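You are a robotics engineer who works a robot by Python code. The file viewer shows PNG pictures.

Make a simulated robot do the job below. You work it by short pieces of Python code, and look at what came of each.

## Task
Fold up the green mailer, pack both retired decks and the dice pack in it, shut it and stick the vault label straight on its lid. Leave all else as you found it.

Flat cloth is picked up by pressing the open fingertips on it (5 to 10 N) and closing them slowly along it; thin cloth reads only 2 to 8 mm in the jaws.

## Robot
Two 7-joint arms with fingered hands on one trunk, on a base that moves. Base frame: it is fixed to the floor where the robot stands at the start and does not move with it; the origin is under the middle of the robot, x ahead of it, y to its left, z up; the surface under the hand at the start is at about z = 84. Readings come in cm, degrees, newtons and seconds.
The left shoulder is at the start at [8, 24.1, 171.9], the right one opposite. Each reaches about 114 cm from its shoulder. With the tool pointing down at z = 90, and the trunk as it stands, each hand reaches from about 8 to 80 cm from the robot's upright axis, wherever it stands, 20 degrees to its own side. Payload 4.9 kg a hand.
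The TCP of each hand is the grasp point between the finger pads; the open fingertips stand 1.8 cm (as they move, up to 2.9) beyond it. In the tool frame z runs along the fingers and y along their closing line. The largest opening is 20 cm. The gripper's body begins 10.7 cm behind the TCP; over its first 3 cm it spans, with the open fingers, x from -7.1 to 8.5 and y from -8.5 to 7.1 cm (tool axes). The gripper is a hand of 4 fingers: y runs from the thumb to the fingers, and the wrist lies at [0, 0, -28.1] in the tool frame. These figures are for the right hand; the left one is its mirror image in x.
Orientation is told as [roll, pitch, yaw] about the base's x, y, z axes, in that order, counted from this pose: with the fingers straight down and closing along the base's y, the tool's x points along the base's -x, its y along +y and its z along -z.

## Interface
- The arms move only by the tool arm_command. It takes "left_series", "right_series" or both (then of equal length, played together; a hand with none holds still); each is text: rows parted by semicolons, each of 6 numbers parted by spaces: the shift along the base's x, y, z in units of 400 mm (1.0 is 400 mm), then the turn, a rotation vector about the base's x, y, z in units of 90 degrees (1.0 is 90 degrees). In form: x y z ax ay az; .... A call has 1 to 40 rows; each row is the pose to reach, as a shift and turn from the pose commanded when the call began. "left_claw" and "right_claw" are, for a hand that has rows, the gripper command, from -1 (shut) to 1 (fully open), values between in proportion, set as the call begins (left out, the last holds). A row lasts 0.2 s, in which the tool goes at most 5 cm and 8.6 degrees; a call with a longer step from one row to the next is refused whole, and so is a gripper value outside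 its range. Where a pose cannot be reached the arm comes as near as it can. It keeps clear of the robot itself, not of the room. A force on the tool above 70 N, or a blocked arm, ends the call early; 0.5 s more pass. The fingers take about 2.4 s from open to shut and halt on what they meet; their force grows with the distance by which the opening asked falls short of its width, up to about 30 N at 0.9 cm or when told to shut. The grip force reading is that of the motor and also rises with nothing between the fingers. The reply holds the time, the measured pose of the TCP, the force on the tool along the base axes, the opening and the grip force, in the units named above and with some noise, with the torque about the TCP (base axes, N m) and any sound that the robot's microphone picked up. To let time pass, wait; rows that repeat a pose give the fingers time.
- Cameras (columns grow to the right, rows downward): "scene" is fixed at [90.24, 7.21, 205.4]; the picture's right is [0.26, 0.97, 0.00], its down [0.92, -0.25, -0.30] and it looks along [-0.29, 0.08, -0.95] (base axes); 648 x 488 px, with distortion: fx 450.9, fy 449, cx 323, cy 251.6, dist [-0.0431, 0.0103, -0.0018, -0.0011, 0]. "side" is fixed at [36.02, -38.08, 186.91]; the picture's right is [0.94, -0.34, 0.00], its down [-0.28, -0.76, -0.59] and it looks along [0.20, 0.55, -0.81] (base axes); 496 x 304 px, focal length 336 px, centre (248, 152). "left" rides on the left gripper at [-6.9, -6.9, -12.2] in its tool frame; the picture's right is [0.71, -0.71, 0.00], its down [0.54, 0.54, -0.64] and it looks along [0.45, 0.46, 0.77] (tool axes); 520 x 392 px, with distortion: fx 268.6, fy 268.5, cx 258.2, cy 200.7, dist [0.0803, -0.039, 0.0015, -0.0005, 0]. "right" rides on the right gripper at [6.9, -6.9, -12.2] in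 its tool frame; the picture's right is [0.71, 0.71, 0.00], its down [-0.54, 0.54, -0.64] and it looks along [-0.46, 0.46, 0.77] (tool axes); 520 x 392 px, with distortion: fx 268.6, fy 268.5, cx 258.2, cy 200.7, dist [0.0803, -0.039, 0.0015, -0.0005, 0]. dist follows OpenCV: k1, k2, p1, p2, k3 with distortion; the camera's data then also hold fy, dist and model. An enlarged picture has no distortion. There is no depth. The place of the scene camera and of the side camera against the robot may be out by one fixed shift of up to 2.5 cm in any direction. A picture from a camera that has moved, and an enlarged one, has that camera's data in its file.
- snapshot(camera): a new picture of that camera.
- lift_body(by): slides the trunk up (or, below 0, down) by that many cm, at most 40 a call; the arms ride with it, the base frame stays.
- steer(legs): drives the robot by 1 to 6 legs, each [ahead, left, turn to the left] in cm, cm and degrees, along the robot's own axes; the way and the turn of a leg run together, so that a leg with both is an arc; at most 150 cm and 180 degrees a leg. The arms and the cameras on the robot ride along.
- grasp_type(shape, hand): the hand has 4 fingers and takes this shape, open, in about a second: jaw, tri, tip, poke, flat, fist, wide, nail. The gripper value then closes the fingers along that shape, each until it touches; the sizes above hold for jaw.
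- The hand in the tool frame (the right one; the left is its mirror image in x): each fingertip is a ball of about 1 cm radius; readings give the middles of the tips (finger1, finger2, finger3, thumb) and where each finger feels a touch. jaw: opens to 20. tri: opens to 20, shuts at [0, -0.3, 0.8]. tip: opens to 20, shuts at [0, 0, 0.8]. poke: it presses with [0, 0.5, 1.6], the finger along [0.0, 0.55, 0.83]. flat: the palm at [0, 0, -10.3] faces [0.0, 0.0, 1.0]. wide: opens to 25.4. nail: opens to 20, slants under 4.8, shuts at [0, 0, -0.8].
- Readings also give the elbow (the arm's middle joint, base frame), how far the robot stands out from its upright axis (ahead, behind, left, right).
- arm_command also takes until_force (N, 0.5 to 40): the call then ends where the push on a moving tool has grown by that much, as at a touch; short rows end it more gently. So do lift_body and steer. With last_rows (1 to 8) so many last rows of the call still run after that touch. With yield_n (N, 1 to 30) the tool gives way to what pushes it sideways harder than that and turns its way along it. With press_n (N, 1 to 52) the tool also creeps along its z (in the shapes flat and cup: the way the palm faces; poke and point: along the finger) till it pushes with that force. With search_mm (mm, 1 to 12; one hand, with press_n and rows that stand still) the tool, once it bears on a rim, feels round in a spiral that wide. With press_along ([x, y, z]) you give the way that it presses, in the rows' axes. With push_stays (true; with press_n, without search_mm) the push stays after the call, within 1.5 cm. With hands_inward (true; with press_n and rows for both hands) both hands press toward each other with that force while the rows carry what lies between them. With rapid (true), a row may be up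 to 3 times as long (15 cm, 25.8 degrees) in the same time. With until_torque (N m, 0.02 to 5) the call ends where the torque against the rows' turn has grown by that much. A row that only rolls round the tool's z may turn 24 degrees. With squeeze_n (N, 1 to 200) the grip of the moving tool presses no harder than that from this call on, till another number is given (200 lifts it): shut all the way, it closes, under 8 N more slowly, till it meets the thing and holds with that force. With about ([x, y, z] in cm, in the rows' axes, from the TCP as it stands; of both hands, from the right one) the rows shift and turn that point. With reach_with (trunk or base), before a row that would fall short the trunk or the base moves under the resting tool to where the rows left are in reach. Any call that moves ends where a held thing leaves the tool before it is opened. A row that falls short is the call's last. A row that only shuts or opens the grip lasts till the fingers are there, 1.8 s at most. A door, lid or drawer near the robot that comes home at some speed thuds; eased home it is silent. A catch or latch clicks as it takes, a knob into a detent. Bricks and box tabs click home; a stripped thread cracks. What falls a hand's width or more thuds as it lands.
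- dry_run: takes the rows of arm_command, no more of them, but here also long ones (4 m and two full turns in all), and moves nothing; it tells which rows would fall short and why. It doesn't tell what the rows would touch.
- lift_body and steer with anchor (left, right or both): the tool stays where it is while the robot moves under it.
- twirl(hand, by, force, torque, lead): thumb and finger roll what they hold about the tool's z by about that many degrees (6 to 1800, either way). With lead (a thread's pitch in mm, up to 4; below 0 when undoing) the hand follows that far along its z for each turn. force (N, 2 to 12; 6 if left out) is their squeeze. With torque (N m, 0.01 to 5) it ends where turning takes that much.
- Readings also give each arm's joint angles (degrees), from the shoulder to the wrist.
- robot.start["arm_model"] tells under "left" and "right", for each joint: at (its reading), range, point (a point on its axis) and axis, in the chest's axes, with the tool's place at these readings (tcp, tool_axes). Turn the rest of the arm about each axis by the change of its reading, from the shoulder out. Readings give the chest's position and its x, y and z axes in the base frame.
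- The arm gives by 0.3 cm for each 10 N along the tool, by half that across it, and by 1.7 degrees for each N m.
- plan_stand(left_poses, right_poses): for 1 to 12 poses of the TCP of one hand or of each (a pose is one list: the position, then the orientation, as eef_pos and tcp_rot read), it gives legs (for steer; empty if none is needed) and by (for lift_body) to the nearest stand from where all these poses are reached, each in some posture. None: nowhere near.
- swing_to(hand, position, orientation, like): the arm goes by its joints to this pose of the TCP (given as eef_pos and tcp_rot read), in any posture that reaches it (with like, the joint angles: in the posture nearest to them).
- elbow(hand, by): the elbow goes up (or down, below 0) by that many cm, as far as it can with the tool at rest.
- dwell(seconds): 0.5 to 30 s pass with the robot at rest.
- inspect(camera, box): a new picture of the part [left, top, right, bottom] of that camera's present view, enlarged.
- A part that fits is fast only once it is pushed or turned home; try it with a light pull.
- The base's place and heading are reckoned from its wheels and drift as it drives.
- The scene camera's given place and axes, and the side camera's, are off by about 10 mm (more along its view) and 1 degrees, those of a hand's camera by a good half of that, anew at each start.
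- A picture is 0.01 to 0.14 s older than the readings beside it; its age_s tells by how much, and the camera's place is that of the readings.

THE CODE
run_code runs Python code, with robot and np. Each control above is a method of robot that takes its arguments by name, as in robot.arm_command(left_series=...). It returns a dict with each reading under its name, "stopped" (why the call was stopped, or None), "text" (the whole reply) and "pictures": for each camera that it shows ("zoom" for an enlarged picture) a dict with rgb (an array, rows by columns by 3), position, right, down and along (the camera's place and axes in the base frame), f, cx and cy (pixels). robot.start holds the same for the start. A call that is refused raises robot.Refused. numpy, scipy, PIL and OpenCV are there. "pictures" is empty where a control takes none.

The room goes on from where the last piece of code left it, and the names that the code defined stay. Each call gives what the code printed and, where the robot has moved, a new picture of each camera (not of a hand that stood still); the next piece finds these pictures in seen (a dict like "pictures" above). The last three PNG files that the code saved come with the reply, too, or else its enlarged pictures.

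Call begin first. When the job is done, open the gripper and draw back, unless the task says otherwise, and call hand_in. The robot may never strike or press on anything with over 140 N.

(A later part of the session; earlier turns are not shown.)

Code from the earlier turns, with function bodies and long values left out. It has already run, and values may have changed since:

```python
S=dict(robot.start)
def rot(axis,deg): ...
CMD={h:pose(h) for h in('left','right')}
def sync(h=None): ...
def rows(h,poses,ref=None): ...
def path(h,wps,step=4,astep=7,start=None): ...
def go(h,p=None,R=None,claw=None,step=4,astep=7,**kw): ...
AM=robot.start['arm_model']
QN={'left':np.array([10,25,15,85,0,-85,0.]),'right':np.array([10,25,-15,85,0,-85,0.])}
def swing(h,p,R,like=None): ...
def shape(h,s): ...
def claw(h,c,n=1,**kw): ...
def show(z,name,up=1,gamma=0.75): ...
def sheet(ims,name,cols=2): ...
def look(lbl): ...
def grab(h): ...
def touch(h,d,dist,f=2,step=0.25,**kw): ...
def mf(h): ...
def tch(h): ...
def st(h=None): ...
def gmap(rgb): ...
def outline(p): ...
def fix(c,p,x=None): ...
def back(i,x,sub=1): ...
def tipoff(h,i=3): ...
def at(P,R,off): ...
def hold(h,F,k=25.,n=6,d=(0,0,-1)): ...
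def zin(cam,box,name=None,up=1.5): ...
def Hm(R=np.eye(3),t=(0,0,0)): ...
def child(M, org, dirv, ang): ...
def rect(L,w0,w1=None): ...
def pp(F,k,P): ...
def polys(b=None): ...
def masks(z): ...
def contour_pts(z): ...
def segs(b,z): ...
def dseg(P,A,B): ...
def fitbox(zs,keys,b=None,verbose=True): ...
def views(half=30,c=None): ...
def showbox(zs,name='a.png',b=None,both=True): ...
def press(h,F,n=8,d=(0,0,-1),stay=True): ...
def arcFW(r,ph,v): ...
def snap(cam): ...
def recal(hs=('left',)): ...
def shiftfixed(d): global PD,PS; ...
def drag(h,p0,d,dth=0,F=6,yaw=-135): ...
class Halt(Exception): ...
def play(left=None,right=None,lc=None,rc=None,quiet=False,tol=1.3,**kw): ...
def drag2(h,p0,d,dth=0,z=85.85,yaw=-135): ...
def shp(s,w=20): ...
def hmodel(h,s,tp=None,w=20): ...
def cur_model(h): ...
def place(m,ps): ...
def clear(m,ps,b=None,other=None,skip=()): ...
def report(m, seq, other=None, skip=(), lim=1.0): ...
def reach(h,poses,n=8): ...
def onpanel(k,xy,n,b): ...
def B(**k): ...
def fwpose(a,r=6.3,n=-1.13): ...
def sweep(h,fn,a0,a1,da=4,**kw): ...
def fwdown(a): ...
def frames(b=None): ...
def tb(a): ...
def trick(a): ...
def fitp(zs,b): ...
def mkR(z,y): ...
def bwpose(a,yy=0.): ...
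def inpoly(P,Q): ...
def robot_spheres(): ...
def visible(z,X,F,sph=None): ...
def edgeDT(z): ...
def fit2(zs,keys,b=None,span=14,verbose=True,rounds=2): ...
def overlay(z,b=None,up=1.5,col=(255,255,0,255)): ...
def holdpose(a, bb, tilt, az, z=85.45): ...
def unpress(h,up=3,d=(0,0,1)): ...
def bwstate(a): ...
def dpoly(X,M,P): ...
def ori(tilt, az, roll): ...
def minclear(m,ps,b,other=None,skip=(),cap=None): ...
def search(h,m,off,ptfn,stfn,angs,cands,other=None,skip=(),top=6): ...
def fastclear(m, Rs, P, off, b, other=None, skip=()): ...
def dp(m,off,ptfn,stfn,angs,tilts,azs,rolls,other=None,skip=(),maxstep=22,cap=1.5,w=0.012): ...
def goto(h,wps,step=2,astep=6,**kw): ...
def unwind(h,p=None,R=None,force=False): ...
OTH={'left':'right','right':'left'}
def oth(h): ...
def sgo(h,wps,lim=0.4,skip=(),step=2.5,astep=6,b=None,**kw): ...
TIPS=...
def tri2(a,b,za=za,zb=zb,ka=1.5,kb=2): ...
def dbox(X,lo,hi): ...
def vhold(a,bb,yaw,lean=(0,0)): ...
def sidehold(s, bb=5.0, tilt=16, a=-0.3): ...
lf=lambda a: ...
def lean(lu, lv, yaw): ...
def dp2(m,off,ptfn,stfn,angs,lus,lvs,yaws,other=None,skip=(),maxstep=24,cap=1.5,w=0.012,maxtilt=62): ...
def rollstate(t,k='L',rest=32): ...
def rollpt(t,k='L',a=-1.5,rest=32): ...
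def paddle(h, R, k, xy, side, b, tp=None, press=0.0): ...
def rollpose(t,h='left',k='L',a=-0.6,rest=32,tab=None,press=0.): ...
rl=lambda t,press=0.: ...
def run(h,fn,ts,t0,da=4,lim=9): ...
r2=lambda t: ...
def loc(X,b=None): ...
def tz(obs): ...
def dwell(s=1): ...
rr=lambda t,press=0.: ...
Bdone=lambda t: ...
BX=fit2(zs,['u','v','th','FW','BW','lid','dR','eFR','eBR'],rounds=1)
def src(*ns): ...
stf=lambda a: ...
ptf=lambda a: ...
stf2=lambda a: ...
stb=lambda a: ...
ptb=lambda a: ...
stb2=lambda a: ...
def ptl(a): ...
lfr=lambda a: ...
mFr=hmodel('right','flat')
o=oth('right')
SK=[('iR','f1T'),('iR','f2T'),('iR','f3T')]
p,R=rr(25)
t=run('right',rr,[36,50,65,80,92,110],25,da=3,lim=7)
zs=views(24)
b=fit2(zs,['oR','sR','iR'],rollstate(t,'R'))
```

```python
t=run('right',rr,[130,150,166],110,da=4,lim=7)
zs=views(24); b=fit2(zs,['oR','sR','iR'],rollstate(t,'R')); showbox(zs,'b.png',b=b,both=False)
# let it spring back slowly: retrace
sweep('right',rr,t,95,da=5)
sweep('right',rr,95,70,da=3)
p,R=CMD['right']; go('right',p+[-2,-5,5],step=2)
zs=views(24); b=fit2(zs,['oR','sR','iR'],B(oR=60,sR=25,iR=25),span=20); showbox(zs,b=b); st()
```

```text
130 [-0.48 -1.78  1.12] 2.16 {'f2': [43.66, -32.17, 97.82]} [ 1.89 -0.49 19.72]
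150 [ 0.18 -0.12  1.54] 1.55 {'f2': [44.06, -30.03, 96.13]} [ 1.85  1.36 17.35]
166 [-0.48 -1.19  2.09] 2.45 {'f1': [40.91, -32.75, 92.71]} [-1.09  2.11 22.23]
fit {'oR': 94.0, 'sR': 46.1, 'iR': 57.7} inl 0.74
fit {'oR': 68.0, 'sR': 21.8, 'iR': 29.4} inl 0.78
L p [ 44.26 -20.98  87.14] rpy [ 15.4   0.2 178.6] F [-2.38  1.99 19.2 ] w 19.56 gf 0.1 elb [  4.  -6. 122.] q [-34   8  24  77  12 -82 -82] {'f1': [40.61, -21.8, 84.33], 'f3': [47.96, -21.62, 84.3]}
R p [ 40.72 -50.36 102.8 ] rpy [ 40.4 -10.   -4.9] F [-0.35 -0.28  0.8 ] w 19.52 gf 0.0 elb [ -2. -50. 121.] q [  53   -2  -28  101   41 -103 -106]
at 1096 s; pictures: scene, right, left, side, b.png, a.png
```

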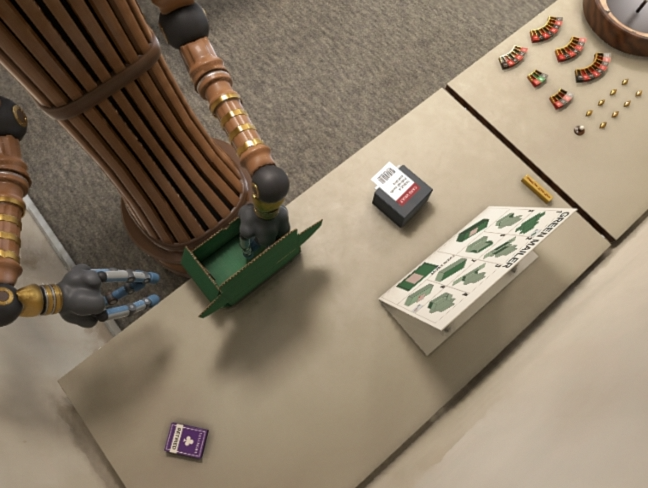

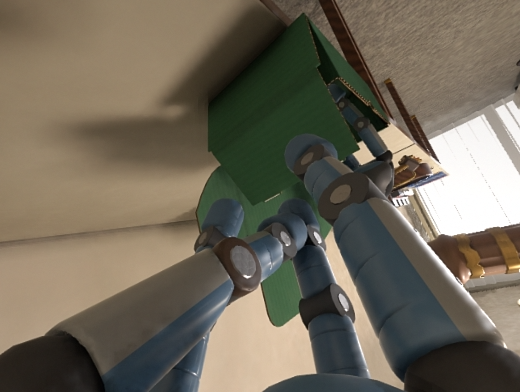

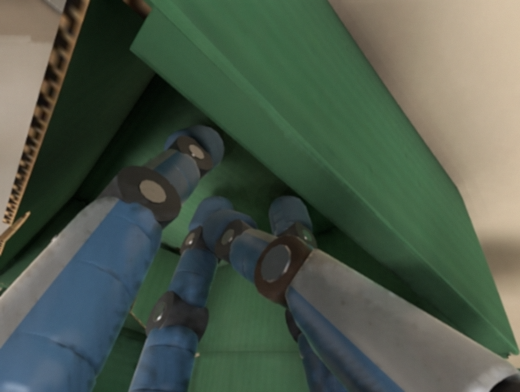

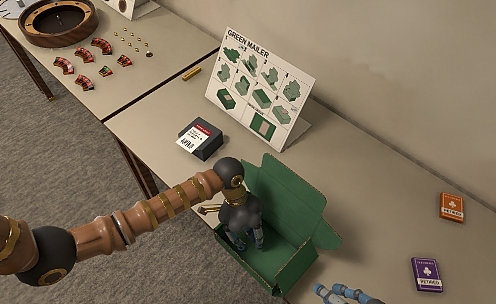

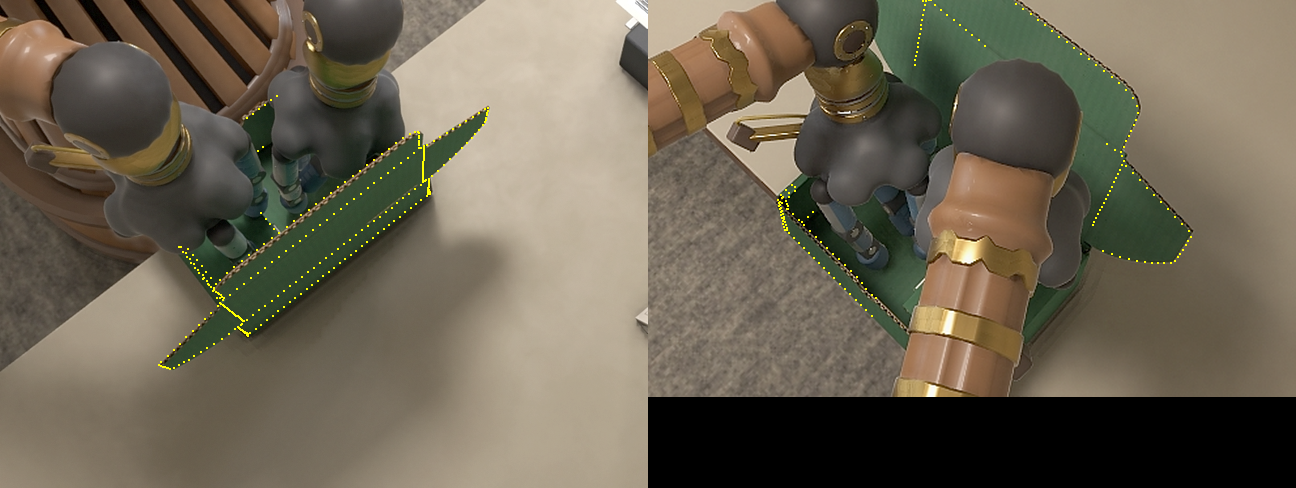

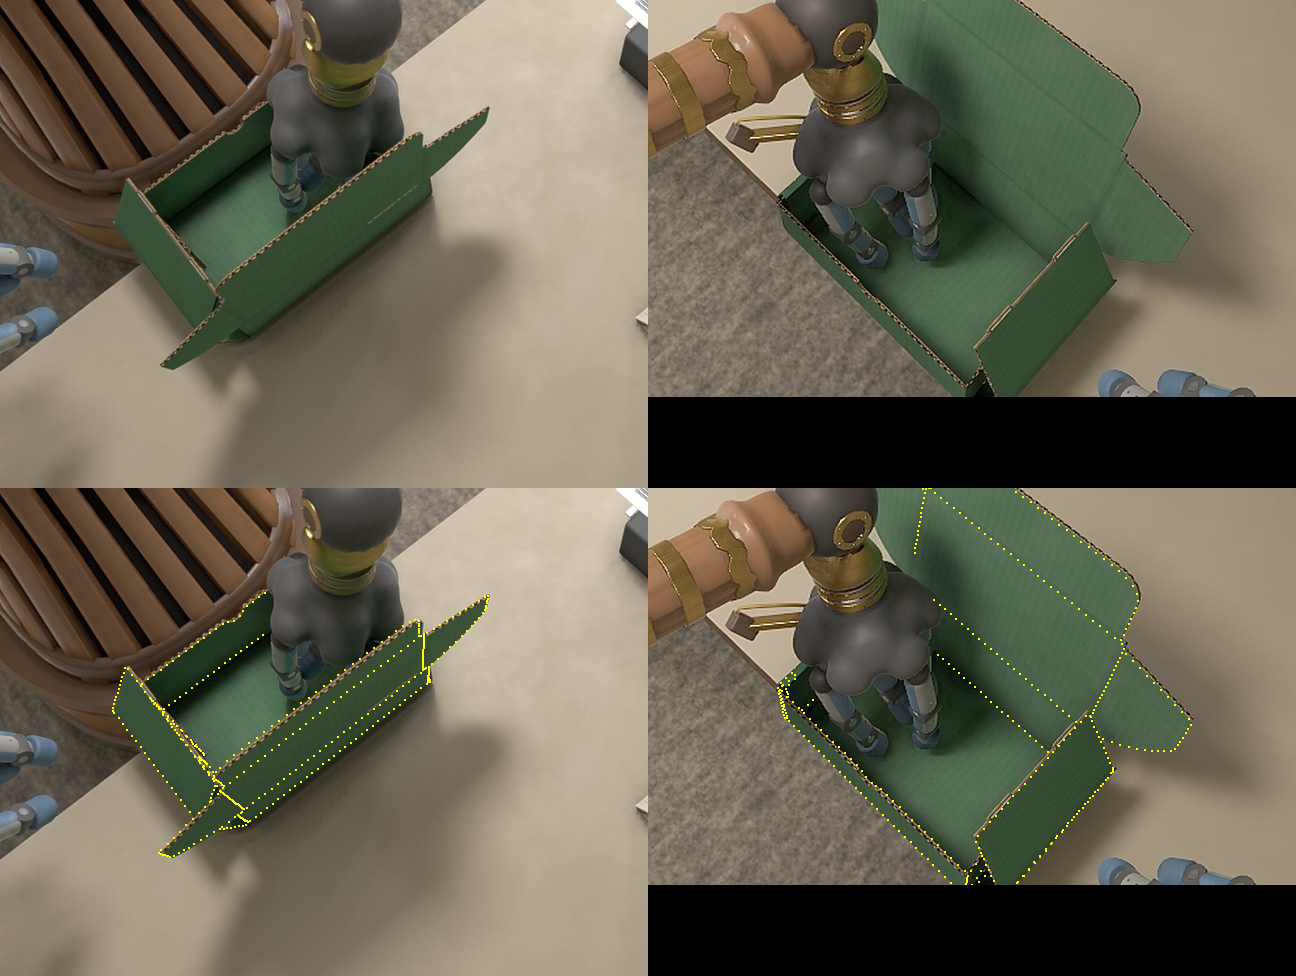

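```python
BX.update({k:b[k] for k in('oR','sR','iR')})
def jst(t):
    if t>=147: return rollstate(t,'R')
    o_=np.interp(t,[80,110,147],[50,68,90]); ps=np.interp(t,[80,110,147],[33,51,73])
    return B(oR=o_,sR=ps/2,iR=ps/2)
JT=np.array([(95,-30,5.6,8.4),(110,-28,5.5,8.4),(147,-15,5.0,8.4),(170,-6,4.7,8.4),(195,-2,4.7,8.4),(215,0,5.0,7.6),(228,0,5.4,6.4),(239,0,5.9,5.0),(254,0,6.0,3.0)])
jw=lambda t:float(np.interp(t,JT[:,0],JT[:,3]))
def jj(t,w=None,a=0.2,press=0.):
    w=jw(t) if w is None else w
    lv,d=[np.interp(t,JT[:,0],JT[:,i]) for i in(1,2)]
    R=rot('z',BX['th'])@lean(np.interp(t,[110,200],[-6,-2]),lv,-45)
    return paddle('right',R,'iR',(d,a),-1,jst(t),tp=shp('jaw',w)[:2],press=press)
o=oth('right')
for t in(95,110,130,147,160,170,185,195,205,215,228,239,247,254):
    ps=jj(t); bb=jst(max(t,110)); mm=hmodel('right','jaw',w=jw(t))
    print(t,round(jw(t),1),ps[0].round(1),{k:v for k,v in clear(mm,ps,bb,o,[('iR','f1T'),('iR','f2T')]).items() if v[0]<1.5 or (k in('hand','wall') and v[0]<8)})
reach('right',[jj(t) for t in(95,130,170,215,254)],6)
```

```text
95 8.4 [ 45.1 -45.2  96.4] {}
110 8.4 [ 45.6 -42.2  96.9] {'iR': (0.3, 'f1d')}
130 8.4 [ 45.7 -38.7  96.5] {'iR': (0.5, 'f1d')}
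147 8.4 [ 45.7 -36.1  95.4] {'oR': (1.4, 'thT'), 'sR': (1.4, 'thT'), 'iR': (0.6, 'f1d'), 'hand': (6.3, 'f1d')}
160 8.4 [ 45.5 -35.7  94.6] {'oR': (1.0, 'thT'), 'sR': (1.0, 'thT'), 'iR': (0.7, 'f1d'), 'hand': (5.8, 'f1d')}
170 8.4 [ 45.4 -35.6  94. ] {'eBR': (1.4, 'f3T'), 'oR': (0.9, 'thT'), 'sR': (0.9, 'thT'), 'iR': (0.7, 'f1d'), 'hand': (5.6, 'f1d')}
185 8.4 [ 45.2 -35.5  92.7] {'eBR': (1.2, 'f3T'), 'oR': (0.8, 'thT'), 'sR': (0.9, 'f3T'), 'iR': (0.7, 'f1d'), 'hand': (5.4, 'f1d')}
195 8.4 [ 45.  -35.6  91.9] {'eBR': (1.4, 'f3T'), 'oR': (1.0, 'thT'), 'sR': (1.3, 'f3T'), 'iR': (0.7, 'f1d'), 'hand': (5.5, 'f1d')}
205 8.0 [ 44.9 -35.6  91. ] {'eBR': (1.3, 'f3T'), 'oR': (0.9, 'thT'), 'iR': (0.7, 'f1d'), 'hand': (5.6, 'f1d')}
215 7.6 [ 44.8 -35.8  90.2] {'eBR': (1.4, 'f3T'), 'oR': (1.0, 'f3T'), 'iR': (0.7, 'f1d'), 'hand': (5.7, 'f1d')}
228 6.4 [ 44.6 -36.   88.9] {'eFR': (1.4, 'thT'), 'eBR': (1.2, 'f3T'), 'oR': (0.8, 'f3T'), 'iR': (0.6, 'f1d'), 'hand': (5.9, 'palm')}
239 5.0 [ 44.5 -36.3  87.8] {'eFR': (1.2, 'thT'), 'eBR': (1.0, 'f3T'), 'oR': (0.5, 'f3T'), 'iR': (0.5, 'f1d'), 'hand': (6.2, 'palm')}
247 3.9 [ 44.5 -36.7  87.4] {'base': (1.3, 'f1T'), 'eFR': (0.6, 'f1T'), 'eBR': (0.9, 'f2T'), 'oR': (0.6, 'thT'), 'iR': (0.4, 'f1d'), 'hand': (6.6, 'palm')}
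254 3.0 [ 44.5 -37.1  87.1] {'base': (1.0, 'f1T'), 'eFR': (-0.2, 'f1T'), 'eBR': (0.1, 'f2T'), 'oR': (0.6, 'f1T'), 'iR': (0.3, 'f2d'), 'table': (1.2, 'f1T'), 'hand': (6.9, 'palm')}
right (row,err,q4,q6,q7,col,elbow v) [(0, np.float64(0.0), 90, -93, -52, 30, -52), (1, np.float64(0.0), 93, -90, -40, 29, -50), (2, np.float64(0.0), 89, -90, -28, 29, -49), (3, np.float64(0.0), 82, -88, -25, 29, -49), (4, np.float64(0.0), 79, -84, -26, 29, -49)]
at 1096 s; pictures: none, as the robot has not moved
```

```python
R1=lean(0,-15,-45)
sgo('right',[(np.array([34,-54,108.]),R1)])
print(minclear(hmodel('right','jaw',w=20),CMD['right'],BX,oth('right')))
shape('right','jaw'); sync('right')
cw=lambda w:w/10-1
claw('right',cw(8.4),n=3); print(S['right_gripper_width'],S['right_fingertips'])
p,R=jj(95)
sgo('right',[(p+[-3,-3,4],R),(p,R)])
t=run('right',jj,[112,130,147,165,180,195],95,da=4,lim=7)
zs=views(24)+[snap('right')]; b=fit2(zs,['oR','sR','iR'],jst(t)); showbox(zs[:2],b=b)
```

```text
(13.0, 'dR', 'f2T')
8.32 [[5.21, 0.02, 0.75], [-0.04, 5.06, 0.83], [-5.16, -0.01, 0.81], [0.02, -5.17, 0.86]]
112 [ 0.19  0.01 -0.17] 0.26 None [-1.49  1.71 20.73]
  >> right hand out of reach, approached as far as the arm can: row 4 (row 4: joint 1 at its end (1 is at the shoulder); short by 0.7 cm and 1.0 degrees)
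Traceback (most recent call last):
  File "code125", line 9, in <module>
    t=run('right',jj,[112,130,147,165,180,195],95,da=4,lim=7)
  File "code86", line 10, in run
    sweep(h,fn,prev,t,da=da); prev=t; dwell(.6); F=mf(h); print(t,F,round(np.linalg.norm(F),2),tch(h),mf(OTH[h]))
    ~~~~~^^^^^^^^^^^^^^^^^^^
  File "code41", line 12, in sweep
    return play(**{h:path(h,[fn(a) for a in np.linspace(a0,a1,n+1)[1:]],step=1.5,astep=5)},**kw)
  File "code37", line 29, in play
    raise Halt(txt)
Halt: right hand out of reach, approached as far as the arm can: row 4 (row 4: joint 1 at its end (1 is at the shoulder); short by 0.7 cm and 1.0 degrees)
at 1114 s; pictures: scene, right, side
```

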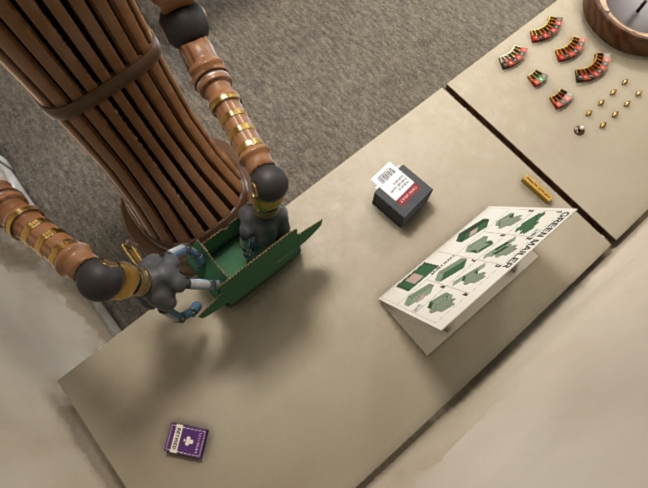

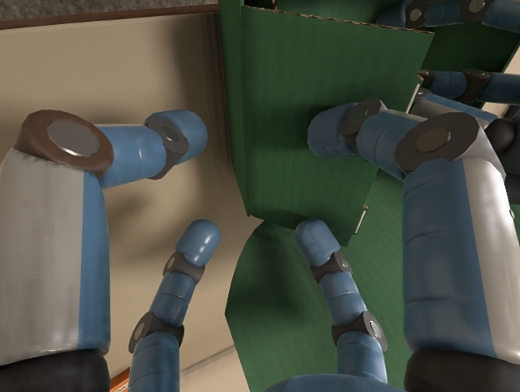

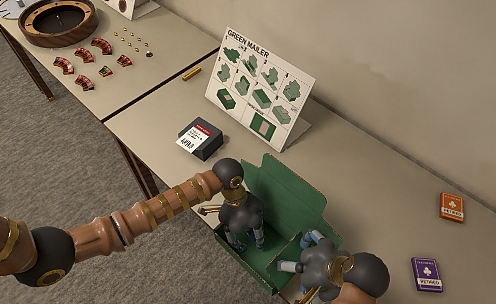

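```python
st('right'); print(AM['right']['range'],QN['right'])
p,R=jj(95)
try:
    go('right',p,R,step=1.5); go('right',p+[-5,-5,6],R,step=2)
except Halt as e: print('halt',e)
st('right')
unwind('right')
```

```text
R p [ 45.52 -40.15  96.83] rpy [ 20.8  13.  -43.8] F [ 0.28 -0.35  0.8 ] w 8.31 gf 0.0 elb [  3. -61. 123.] q [-106  -17   91   94   39  -83  -29] {'f1': [42.51, -35.54, 96.51]}
[[-107.0, 107.0], [-66.0, 124.0], [-147.0, 147.0], [2.0, 147.0], [-164.0, 164.0], [-115.0, 115.0], [-172.0, 172.0]] [ 10.  25. -15.  85.   0. -85.   0.]
R p [ 40.17 -50.03 102.3 ] rpy [ 26.1  15.9 -41.7] F [-0.8  -0.29 -0.1 ] w 8.27 gf 0.0 elb [ -5. -65. 124.] q [-77 -20  78 104  49 -90 -38] 
unwind right [  22.   -1.   -3.  104.   31. -105.  -55.] dev 9.3 clear 4.2
R p [ 40.06 -50.24 102.48] rpy [ 26.2  16.2 -42. ] F [-0.1   0.49 -0.1 ] w 8.27 gf 0.1 elb [ -2. -51. 121.] q [   4   -1   15  104   32 -105  -55]
at 1124 s; pictures: scene, right, left, side
```

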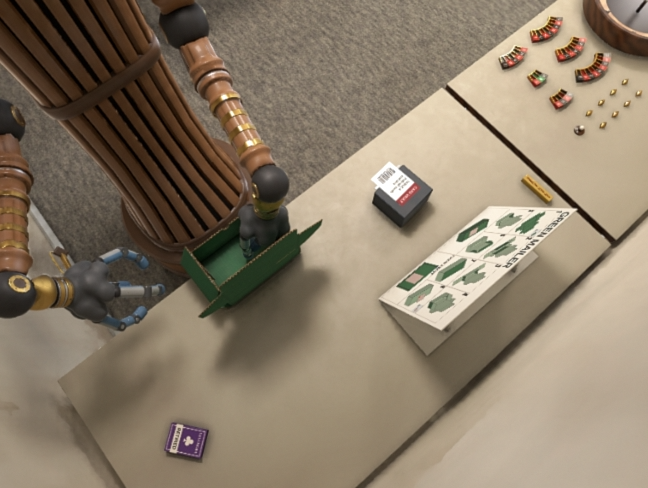

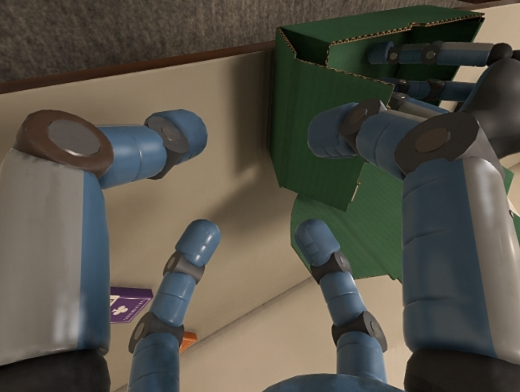

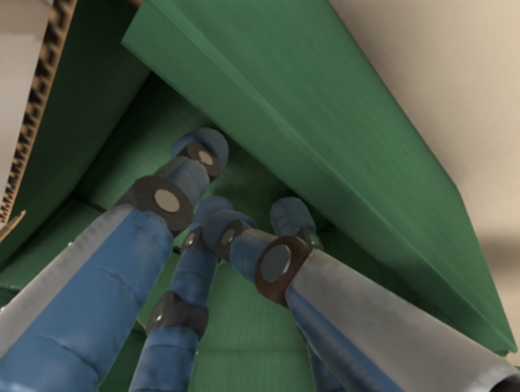

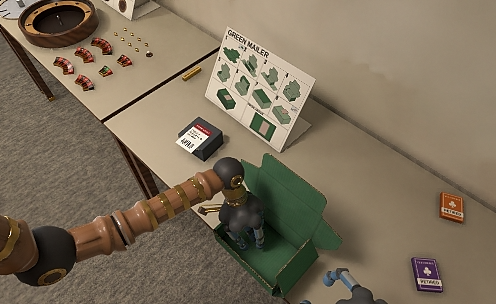

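```python
def dry(h,poses):
    r=robot.dry_run(**{h+'_series':rows(h,poses[:40])}); ok='every row is in reach' in r['text']
    if not ok: print(r['text'])
    return ok
p,R=jj(95)
P=path('right',[(p,R)],3,6)+[jj(t) for t in np.linspace(100,254,30)]
if dry('right',P):
    sgo('right',[(p,R)]); st('right')
    t=run('right',jj,[112,130,147,165,180,195],95,da=4,lim=7); st('right')
    zs=views(24)+[snap('right')]; b=fit2(zs,['oR','sR','iR'],jst(t)); showbox(zs[:2],b=b)
```

```text
R p [ 45.14 -44.99  96.45] rpy [ 26.1  16.8 -41.8] F [ 0.94 -0.11  0.2 ] w 8.27 gf 0.1 elb [  2. -51. 122.] q [  1   3  11  91  30 -94 -54] 
112 [ 0.23 -0.03 -0.01] 0.23 None [ 1.26  2.13 19.95]
130 [-0.29 -0.25  0.44] 0.58 {'f1': [42.81, -34.25, 95.87]} [ 0.92  2.09 20.56]
147 [-0.1  -1.16  1.11] 1.61 {'f1': [41.79, -32.41, 93.92]} [ 1.7  -0.18 21.4 ]
165 [0.48 0.45 1.38] 1.53 {'f1': [41.71, -32.1, 92.71]} [ 3.12  0.65 20.46]
180 [0.27 0.2  1.61] 1.64 {'f1': [41.27, -31.97, 91.21]} [ 2.8   0.88 19.38]
195 [0.29 0.55 1.64] 1.75 {'f1': [41.26, -32.0, 89.77]} [ 2.93  1.2  20.  ]
R p [ 45.05 -35.49  91.86] rpy [  3.1   0.2 -45.8] F [0.29 0.55 1.64] w 8.28 gf 0.0 elb [  4. -47. 122.] q [-13   7  -2  86   2 -90 -29] {'f1': [41.26, -32.0, 89.77]}
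fit {'oR': 93.8, 'sR': 64.4, 'iR': 56.1} inl 0.65
at 1138 s; pictures: scene, right, side, a.png
```

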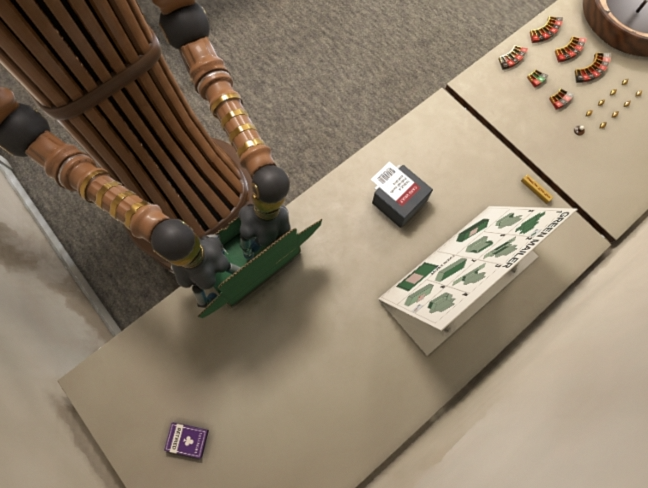

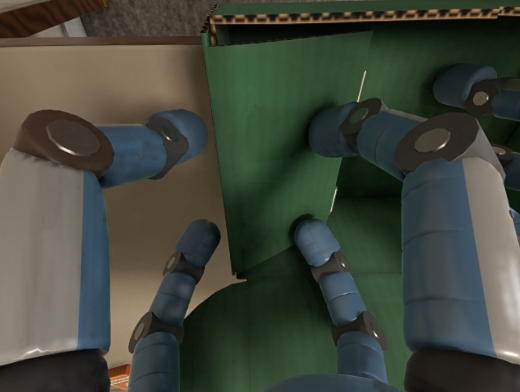

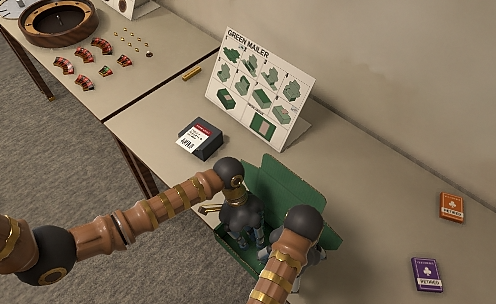

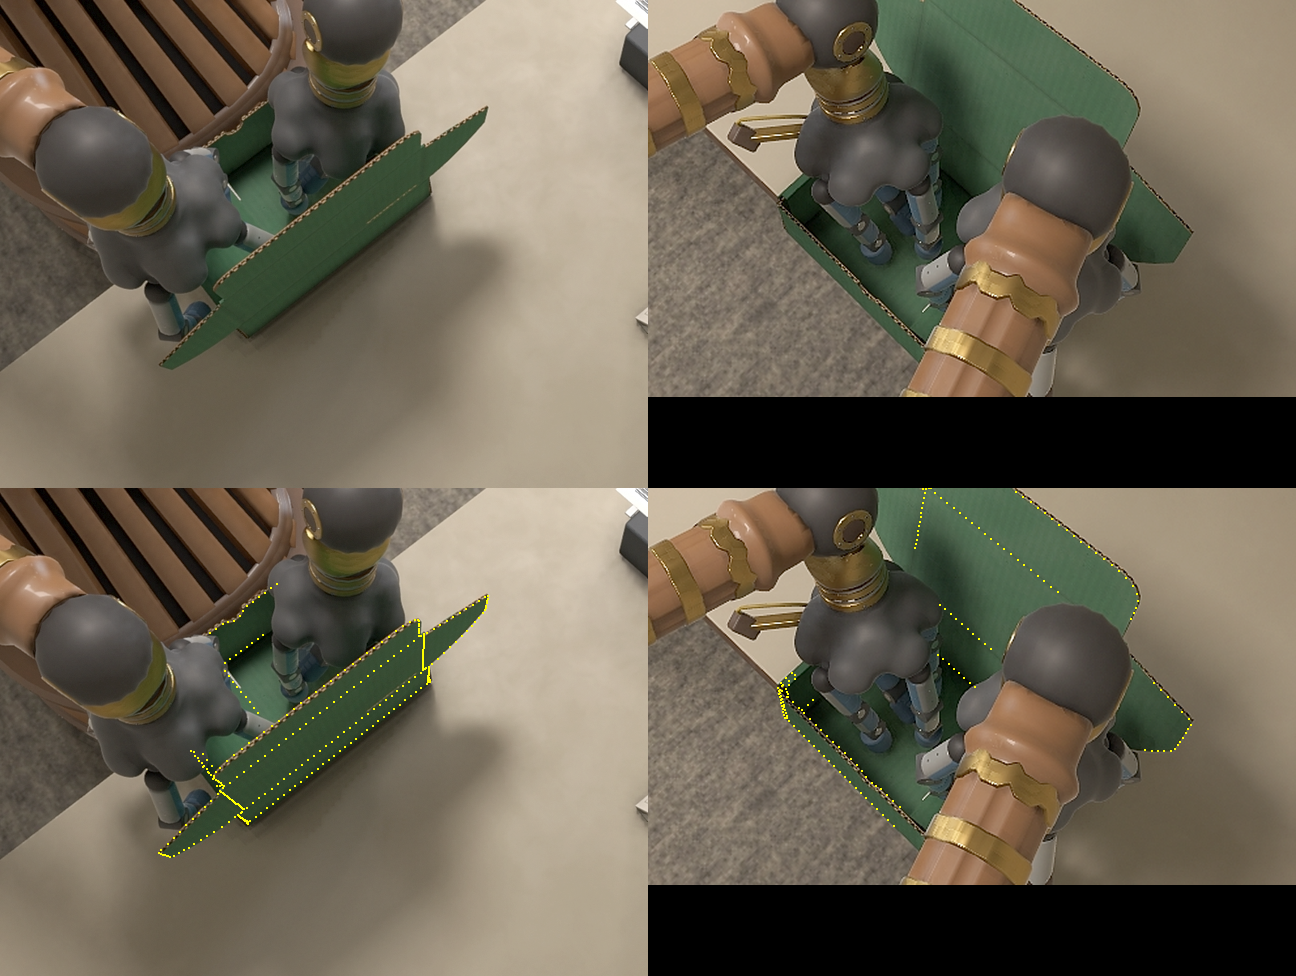

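```python
for t1 in (205,215,222,228,234):
    sweep('right',jj,t,t1,da=3,rc=cw(jw(t1))); t=t1; dwell(.6)
    print(t,S['right_gripper_width'],S['right_finger_force'],mf('right').round(1),tch('right'),mf('left').round(1))
    if np.linalg.norm(mf('right'))>9: break
z=zin('right',(150,0,430,300),'a.png',up=2)
```

```text
205 7.98 0.1 [0.7 0.8 1.2] {'f1': [41.03, -32.37, 88.98]} [ 0.4  1.4 21.2]
215 7.58 0.0 [0.  1.1 0.8] {'f1': [40.99, -32.61, 88.06]} [-0.3  1.4 20.3]
222 7.04 0.0 [0.1 1.  0.7] {'f1': [41.29, -32.84, 87.35], 'f2': [48.31, -33.17, 87.67]} [-0.4  0.6 20.5]
228 6.51 0.0 [0.3 0.9 1.4] {'f1': [41.28, -33.29, 86.7]} [ 1.7 -0.5 20.6]
234 5.51 6.2 [ 0.2 -1.9 -0.2] {'f1': [42.8, -34.87, 86.76], 'f2': [46.77, -35.01, 86.81], 'f3': [46.63, -37.67, 87.85], 'th': [42.48, -37.66, 87.66]} [ 2.4 -0.3 20. ]
at 1147 s; pictures: scene, right, left, side, a.png
```

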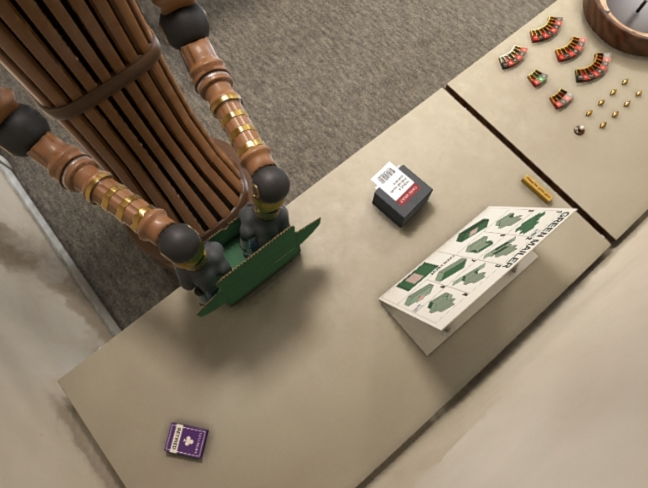

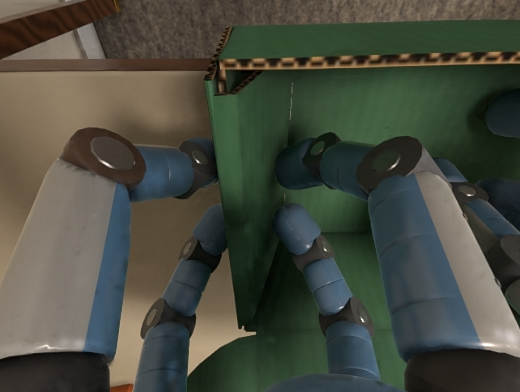

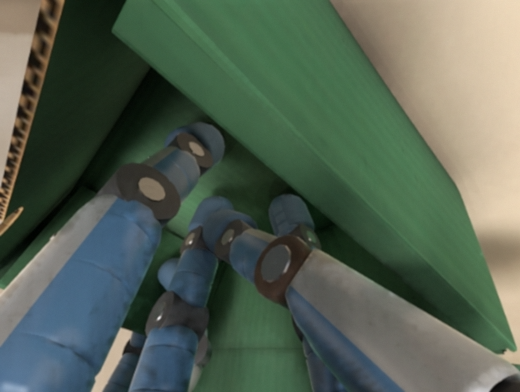

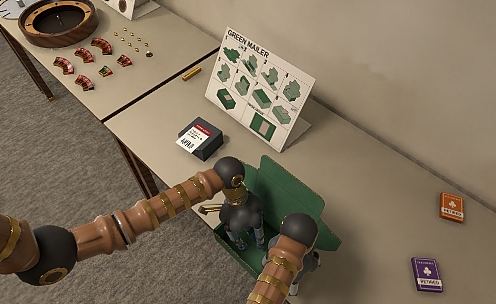

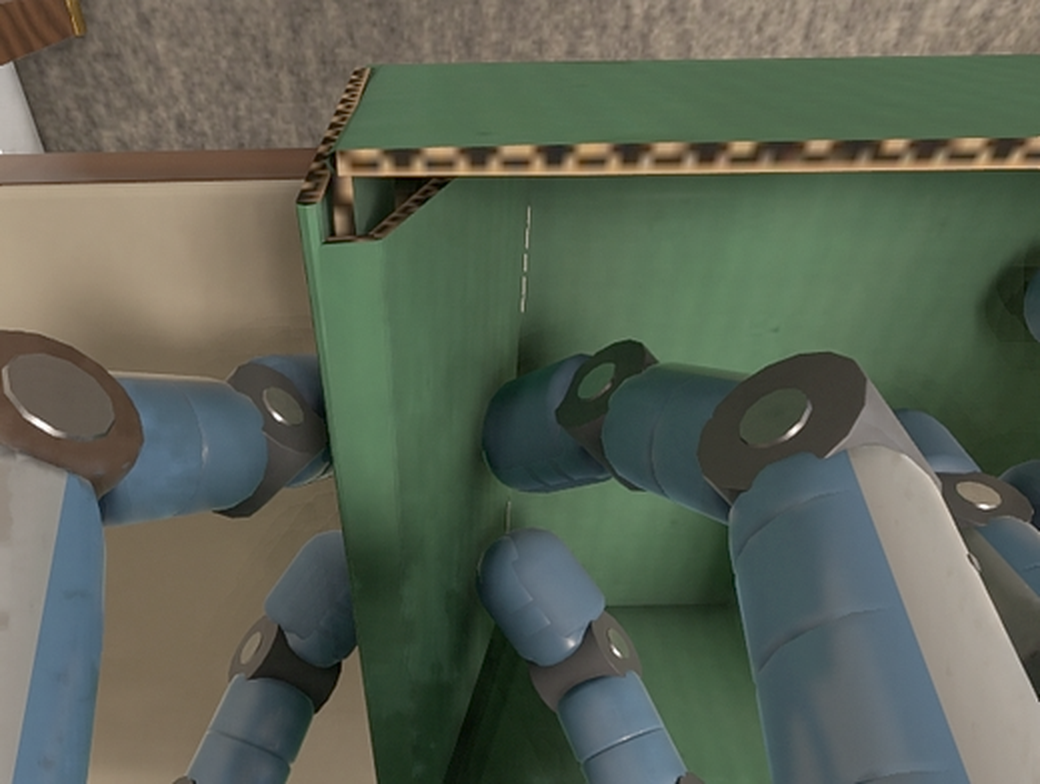

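```python
def sq(w,dv=0.,dz=0.,**kw):
    p,R=CMD['right']; r=play(right=[(p+[0,dv,dz],R)]*3,rc=cw(w),**kw); dwell(.6)
    c=tch('right') or {}
    print(round(w,1),'w',S['right_gripper_width'],'gf',S['right_finger_force'],mf('right').round(1),{k:v[1:] for k,v in c.items()},mf('left').round(1),S['last'].get('heard',''))
w=5.5
for i in range(5):
    w-=0.5; Fv=mf('right')[1]
    sq(w,dv=float(np.clip(-0.12+0.025*Fv,-0.3,0.1)),dz=0.0)
    if np.linalg.norm(mf('right'))>12: break
z=zin('right',(150,0,430,300),'a.png',up=2)
```

```text
5.0 w 5.16 gf 3.1 [-0.3 -0.3  1.7] {'f1': [-34.55, 86.55]} [ 0.1 -0.1 20.2] 
4.5 w 4.86 gf 12.5 [-0.3 -1.9  0.7] {'f1': [-35.11, 86.6], 'f2': [-35.15, 86.75], 'f3': [-37.7, 87.8], 'th': [-37.61, 87.52]} [-0.8  0.6 20.3] 
  >> heard: click, click
4.0 w 4.22 gf 5.7 [ 0.5 -4.9  0.9] {'f3': [-37.55, 87.59], 'th': [-37.49, 87.52]} [-0.7  1.4 21. ] 
3.5 w 3.41 gf 2.0 [-0.  -1.7  0.6] {'f3': [-37.56, 87.4]} [-0.7  1.6 21.2] 
3.0 w 2.93 gf 1.5 [-0.  -0.9  0.9] {'f3': [-37.57, 87.55]} [-0.2  1.9 20.3]
at 1156 s; pictures: scene, right, left, side, a.png
```

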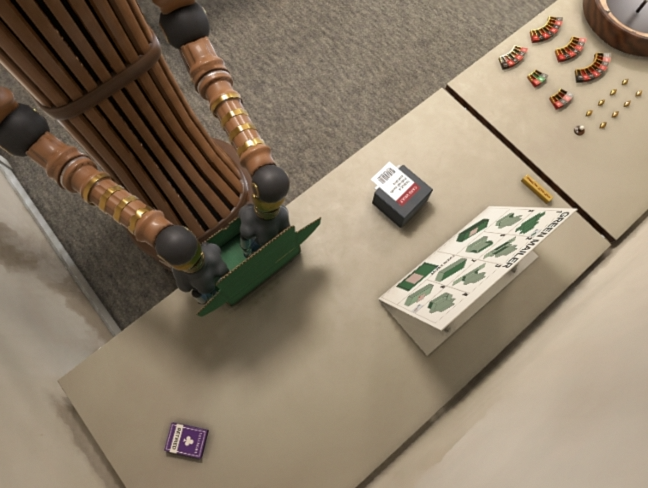

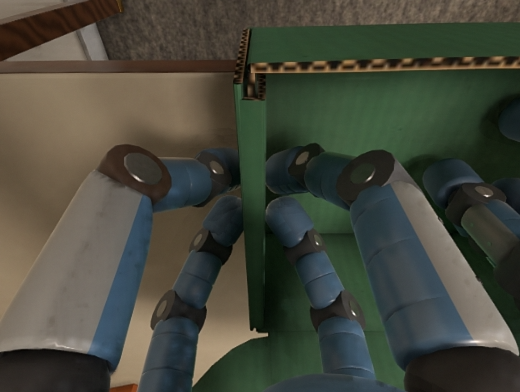

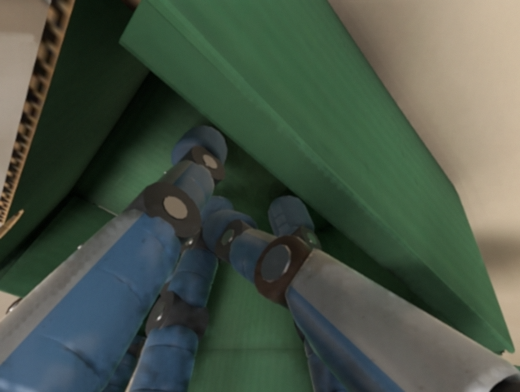

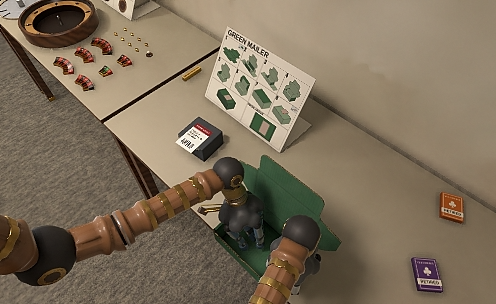

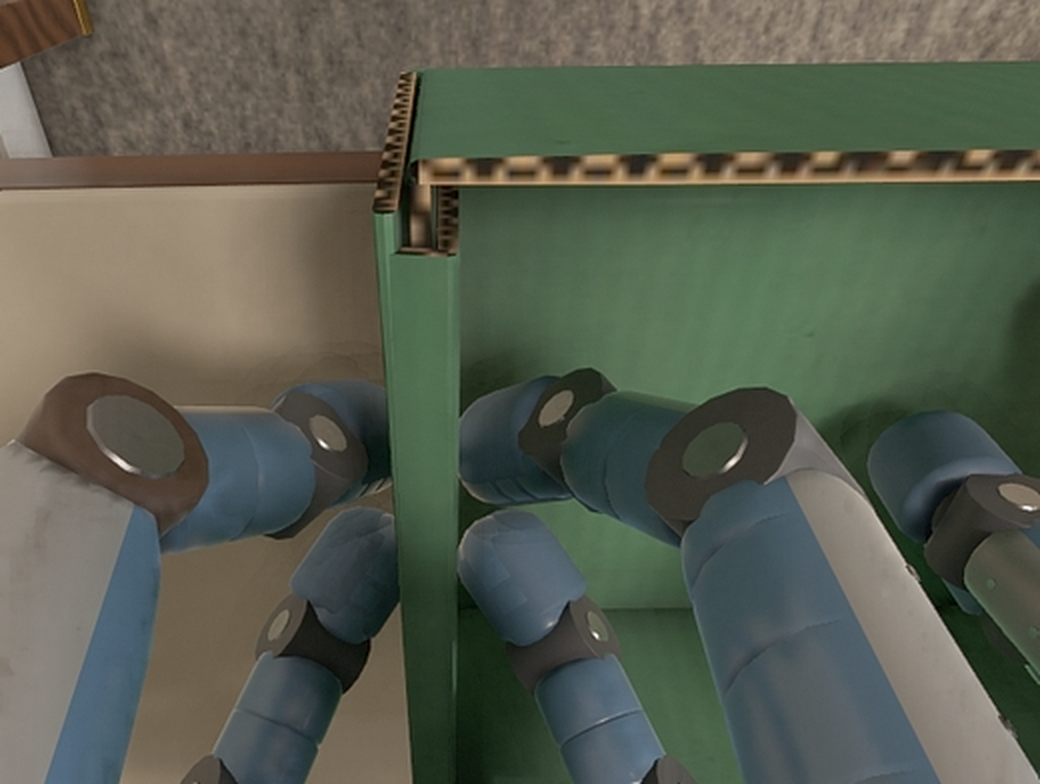

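```python
BX.update(oR=90,sR=90,iR=90,eFR=90,eBR=90)
sq(2.0,dv=-0.1)
unpress('left',up=2)
st()
p,R=CMD['left']
sgo('left',[(np.array([p[0]-0.5,p[1],97.]),R)],lim=0.1,skip=TIPS)
sgo('left',[(np.array([36,-8,108.]),lean(-5,10,-135))])
st('left')
zs=views(24); b=fit2(zs,['u','v','th','FW','BW','lid','oL','oR']); showbox(zs,b=b)
```

```text
2.0 w 2.67 gf 22.3 [ 0.2  0.6 -2.1] {'f1': [-36.51, 87.71], 'f2': [-36.58, 87.65], 'f3': [-37.56, 87.66], 'th': [-37.54, 87.57]} [-2.2  2.  20. ] 
L p [ 44.13 -21.22  89.28] rpy [ 15.2   0.1 178.7] F [-0.15  0.04  0.34] w 19.54 gf 0.0 elb [  4.  -5. 122.] q [-34   7  23  81  12 -85 -81] 
R p [ 44.5  -37.04  88.35] rpy [  1.2  -1.4 -45.9] F [-0.08 -0.02 -0.15] w 2.68 gf 16.0 elb [  4. -48. 122.] q [-12   6  -2  82   0 -86 -29] {'f1': [43.51, -36.61, 87.99], 'f2': [45.49, -36.61, 87.91], 'f3': [45.49, -37.68, 87.85], 'th': [43.31, -37.49, 87.78]}
L p [ 36.01  -7.8  107.81] rpy [  10.4   -3.5 -135.4] F [-0.19  0.53 -0.2 ] w 19.54 gf 0.1 elb [ -5.   1. 121.] q [ -29   -6   24  122   13 -110  -35] 
fit {'u': 44.4, 'v': -25.3, 'th': -0.4, 'FW': 88.6, 'BW': 85.1, 'lid': -0.4, 'oL': 90.1, 'oR': 85.5} inl 0.8
at 1164 s; pictures: scene, left, side, a.png
```

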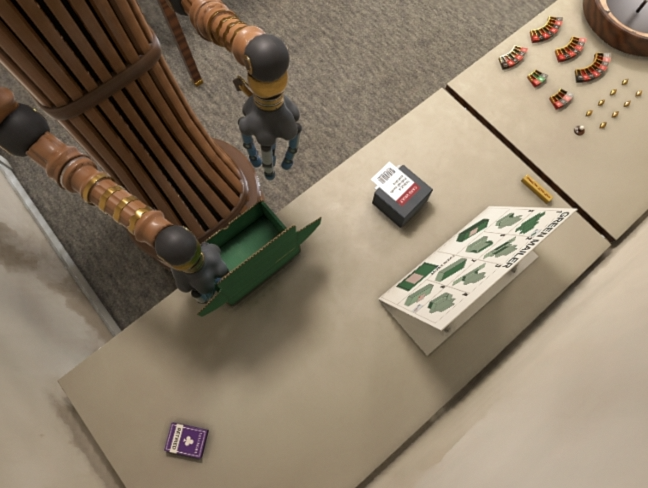

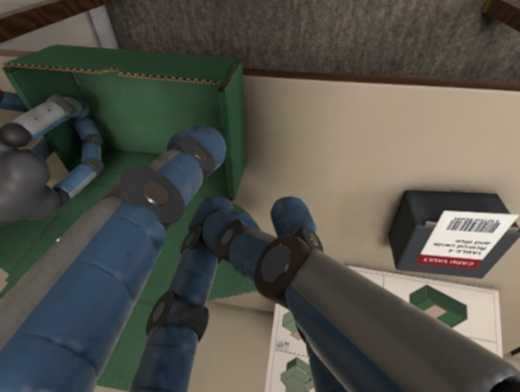

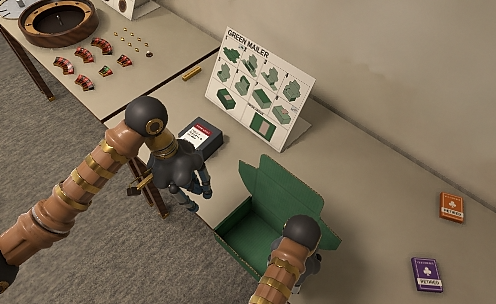

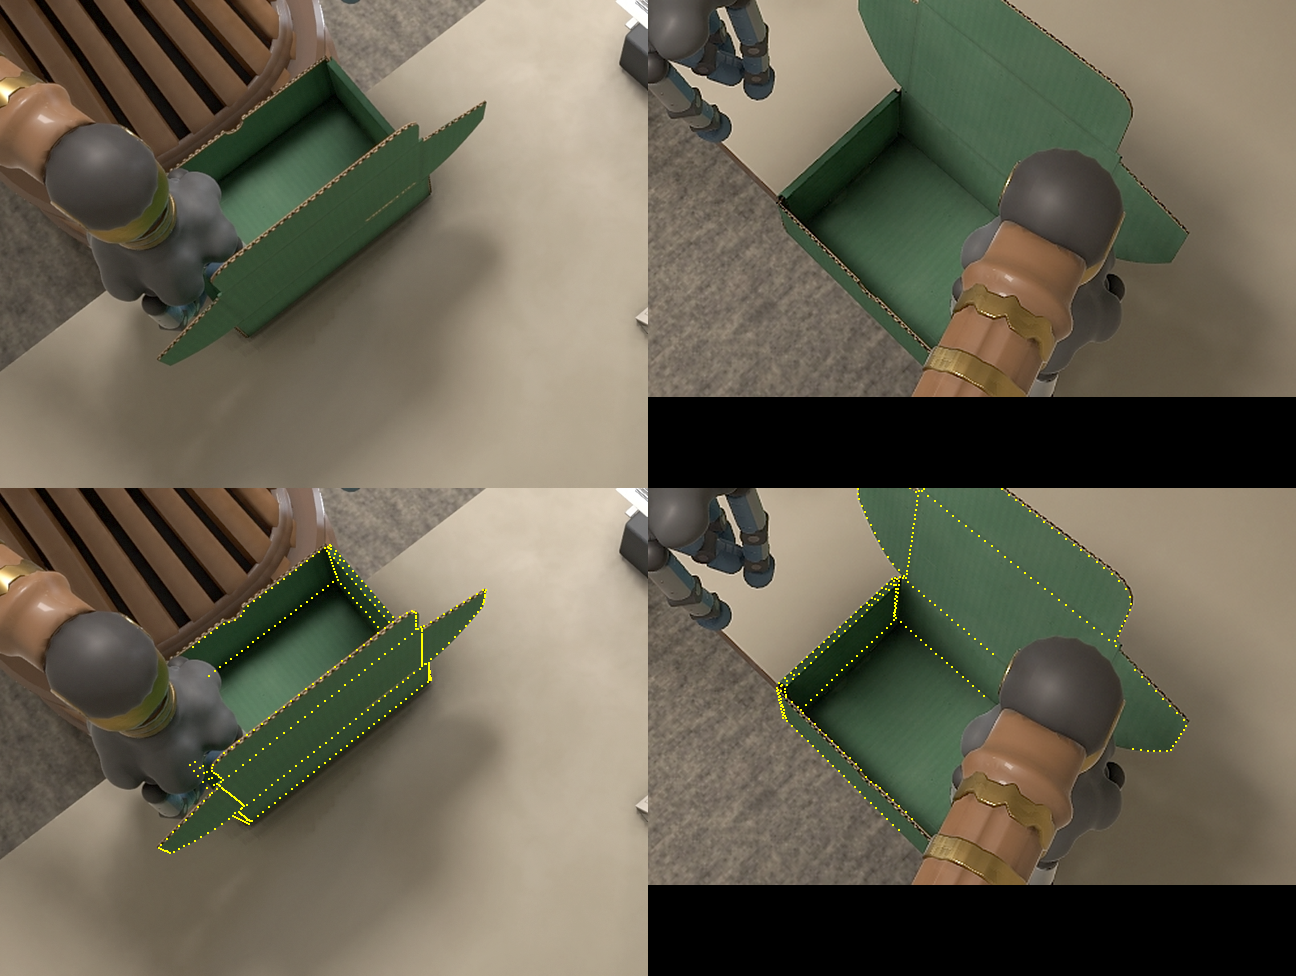

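```python
BX.update({k:b[k] for k in('u','v','th','FW','BW','lid')})
print(minclear(hmodel('left','jaw',w=20),CMD['left'],BX,oth('left')))
shape('left','jaw'); sync('left'); claw('left',cw(5.5),n=3)
P=onpanel('base',(0,11.3),0,BX); RLj=rot('z',BX['th'])@lean(-1,0,-135)
sgo('left',[(np.array([P[0]-2,P[1]-0.1,97.]),RLj),(np.array([P[0],P[1]-0.1,93.]),RLj),(np.array([P[0],P[1]-0.1,87.6]),RLj)],lim=0.3)
def sqh(h,w,d=(0,0,0),**kw):
    p,R=CMD[h]; r=play(**{h:[(p+np.array(d,float),R)]*3,('lc' if h=='left' else 'rc'):cw(w)},**kw); dwell(.6)
    print(h,round(w,1),'w',S[h+'_gripper_width'],'gf',S[h+'_finger_force'],mf(h).round(1),tch(h),mf(OTH[h]).round(1))
for w in(4.2,3.4,2.8): sqh('left',w)
z=zin('left',(100,0,400,300),'a.png',up=2)
```

```text
(9.4, 'tuck', 'f2T')
left 4.2 w 4.2 gf 0.1 [ 0.2 -0.2  0.2] None [-0.2  0.3 -0.3]
left 3.4 w 3.11 gf 0.7 [0.  0.7 0.1] None [-0.4 -1.3 -0.2]
  >> stopped in row 1 (left hand): the held thing left the tool; the commanded pose is now the measured one
Traceback (most recent call last):
  File "code131", line 9, in <module>
    for w in(4.2,3.4,2.8): sqh('left',w)
                           ~~~^^^^^^^^^^
  File "code131", line 7, in sqh
    p,R=CMD[h]; r=play(**{h:[(p+np.array(d,float),R)]*3,('lc' if h=='left' else 'rc'):cw(w)},**kw); dwell(.6)
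                  ~~~~^^^^^^^^^^^^^^^^^^^^^^^^^^^^^^^^^^^^^^^^^^^^^^^^^^^^^^^^^^^^^^^^^^^^^^^^^^^^
  File "code37", line 29, in play
    raise Halt(txt)
Halt: stopped in row 1 (left hand): the held thing left the tool; the commanded pose is now the measured one
at 1176 s; pictures: scene, left, side
```

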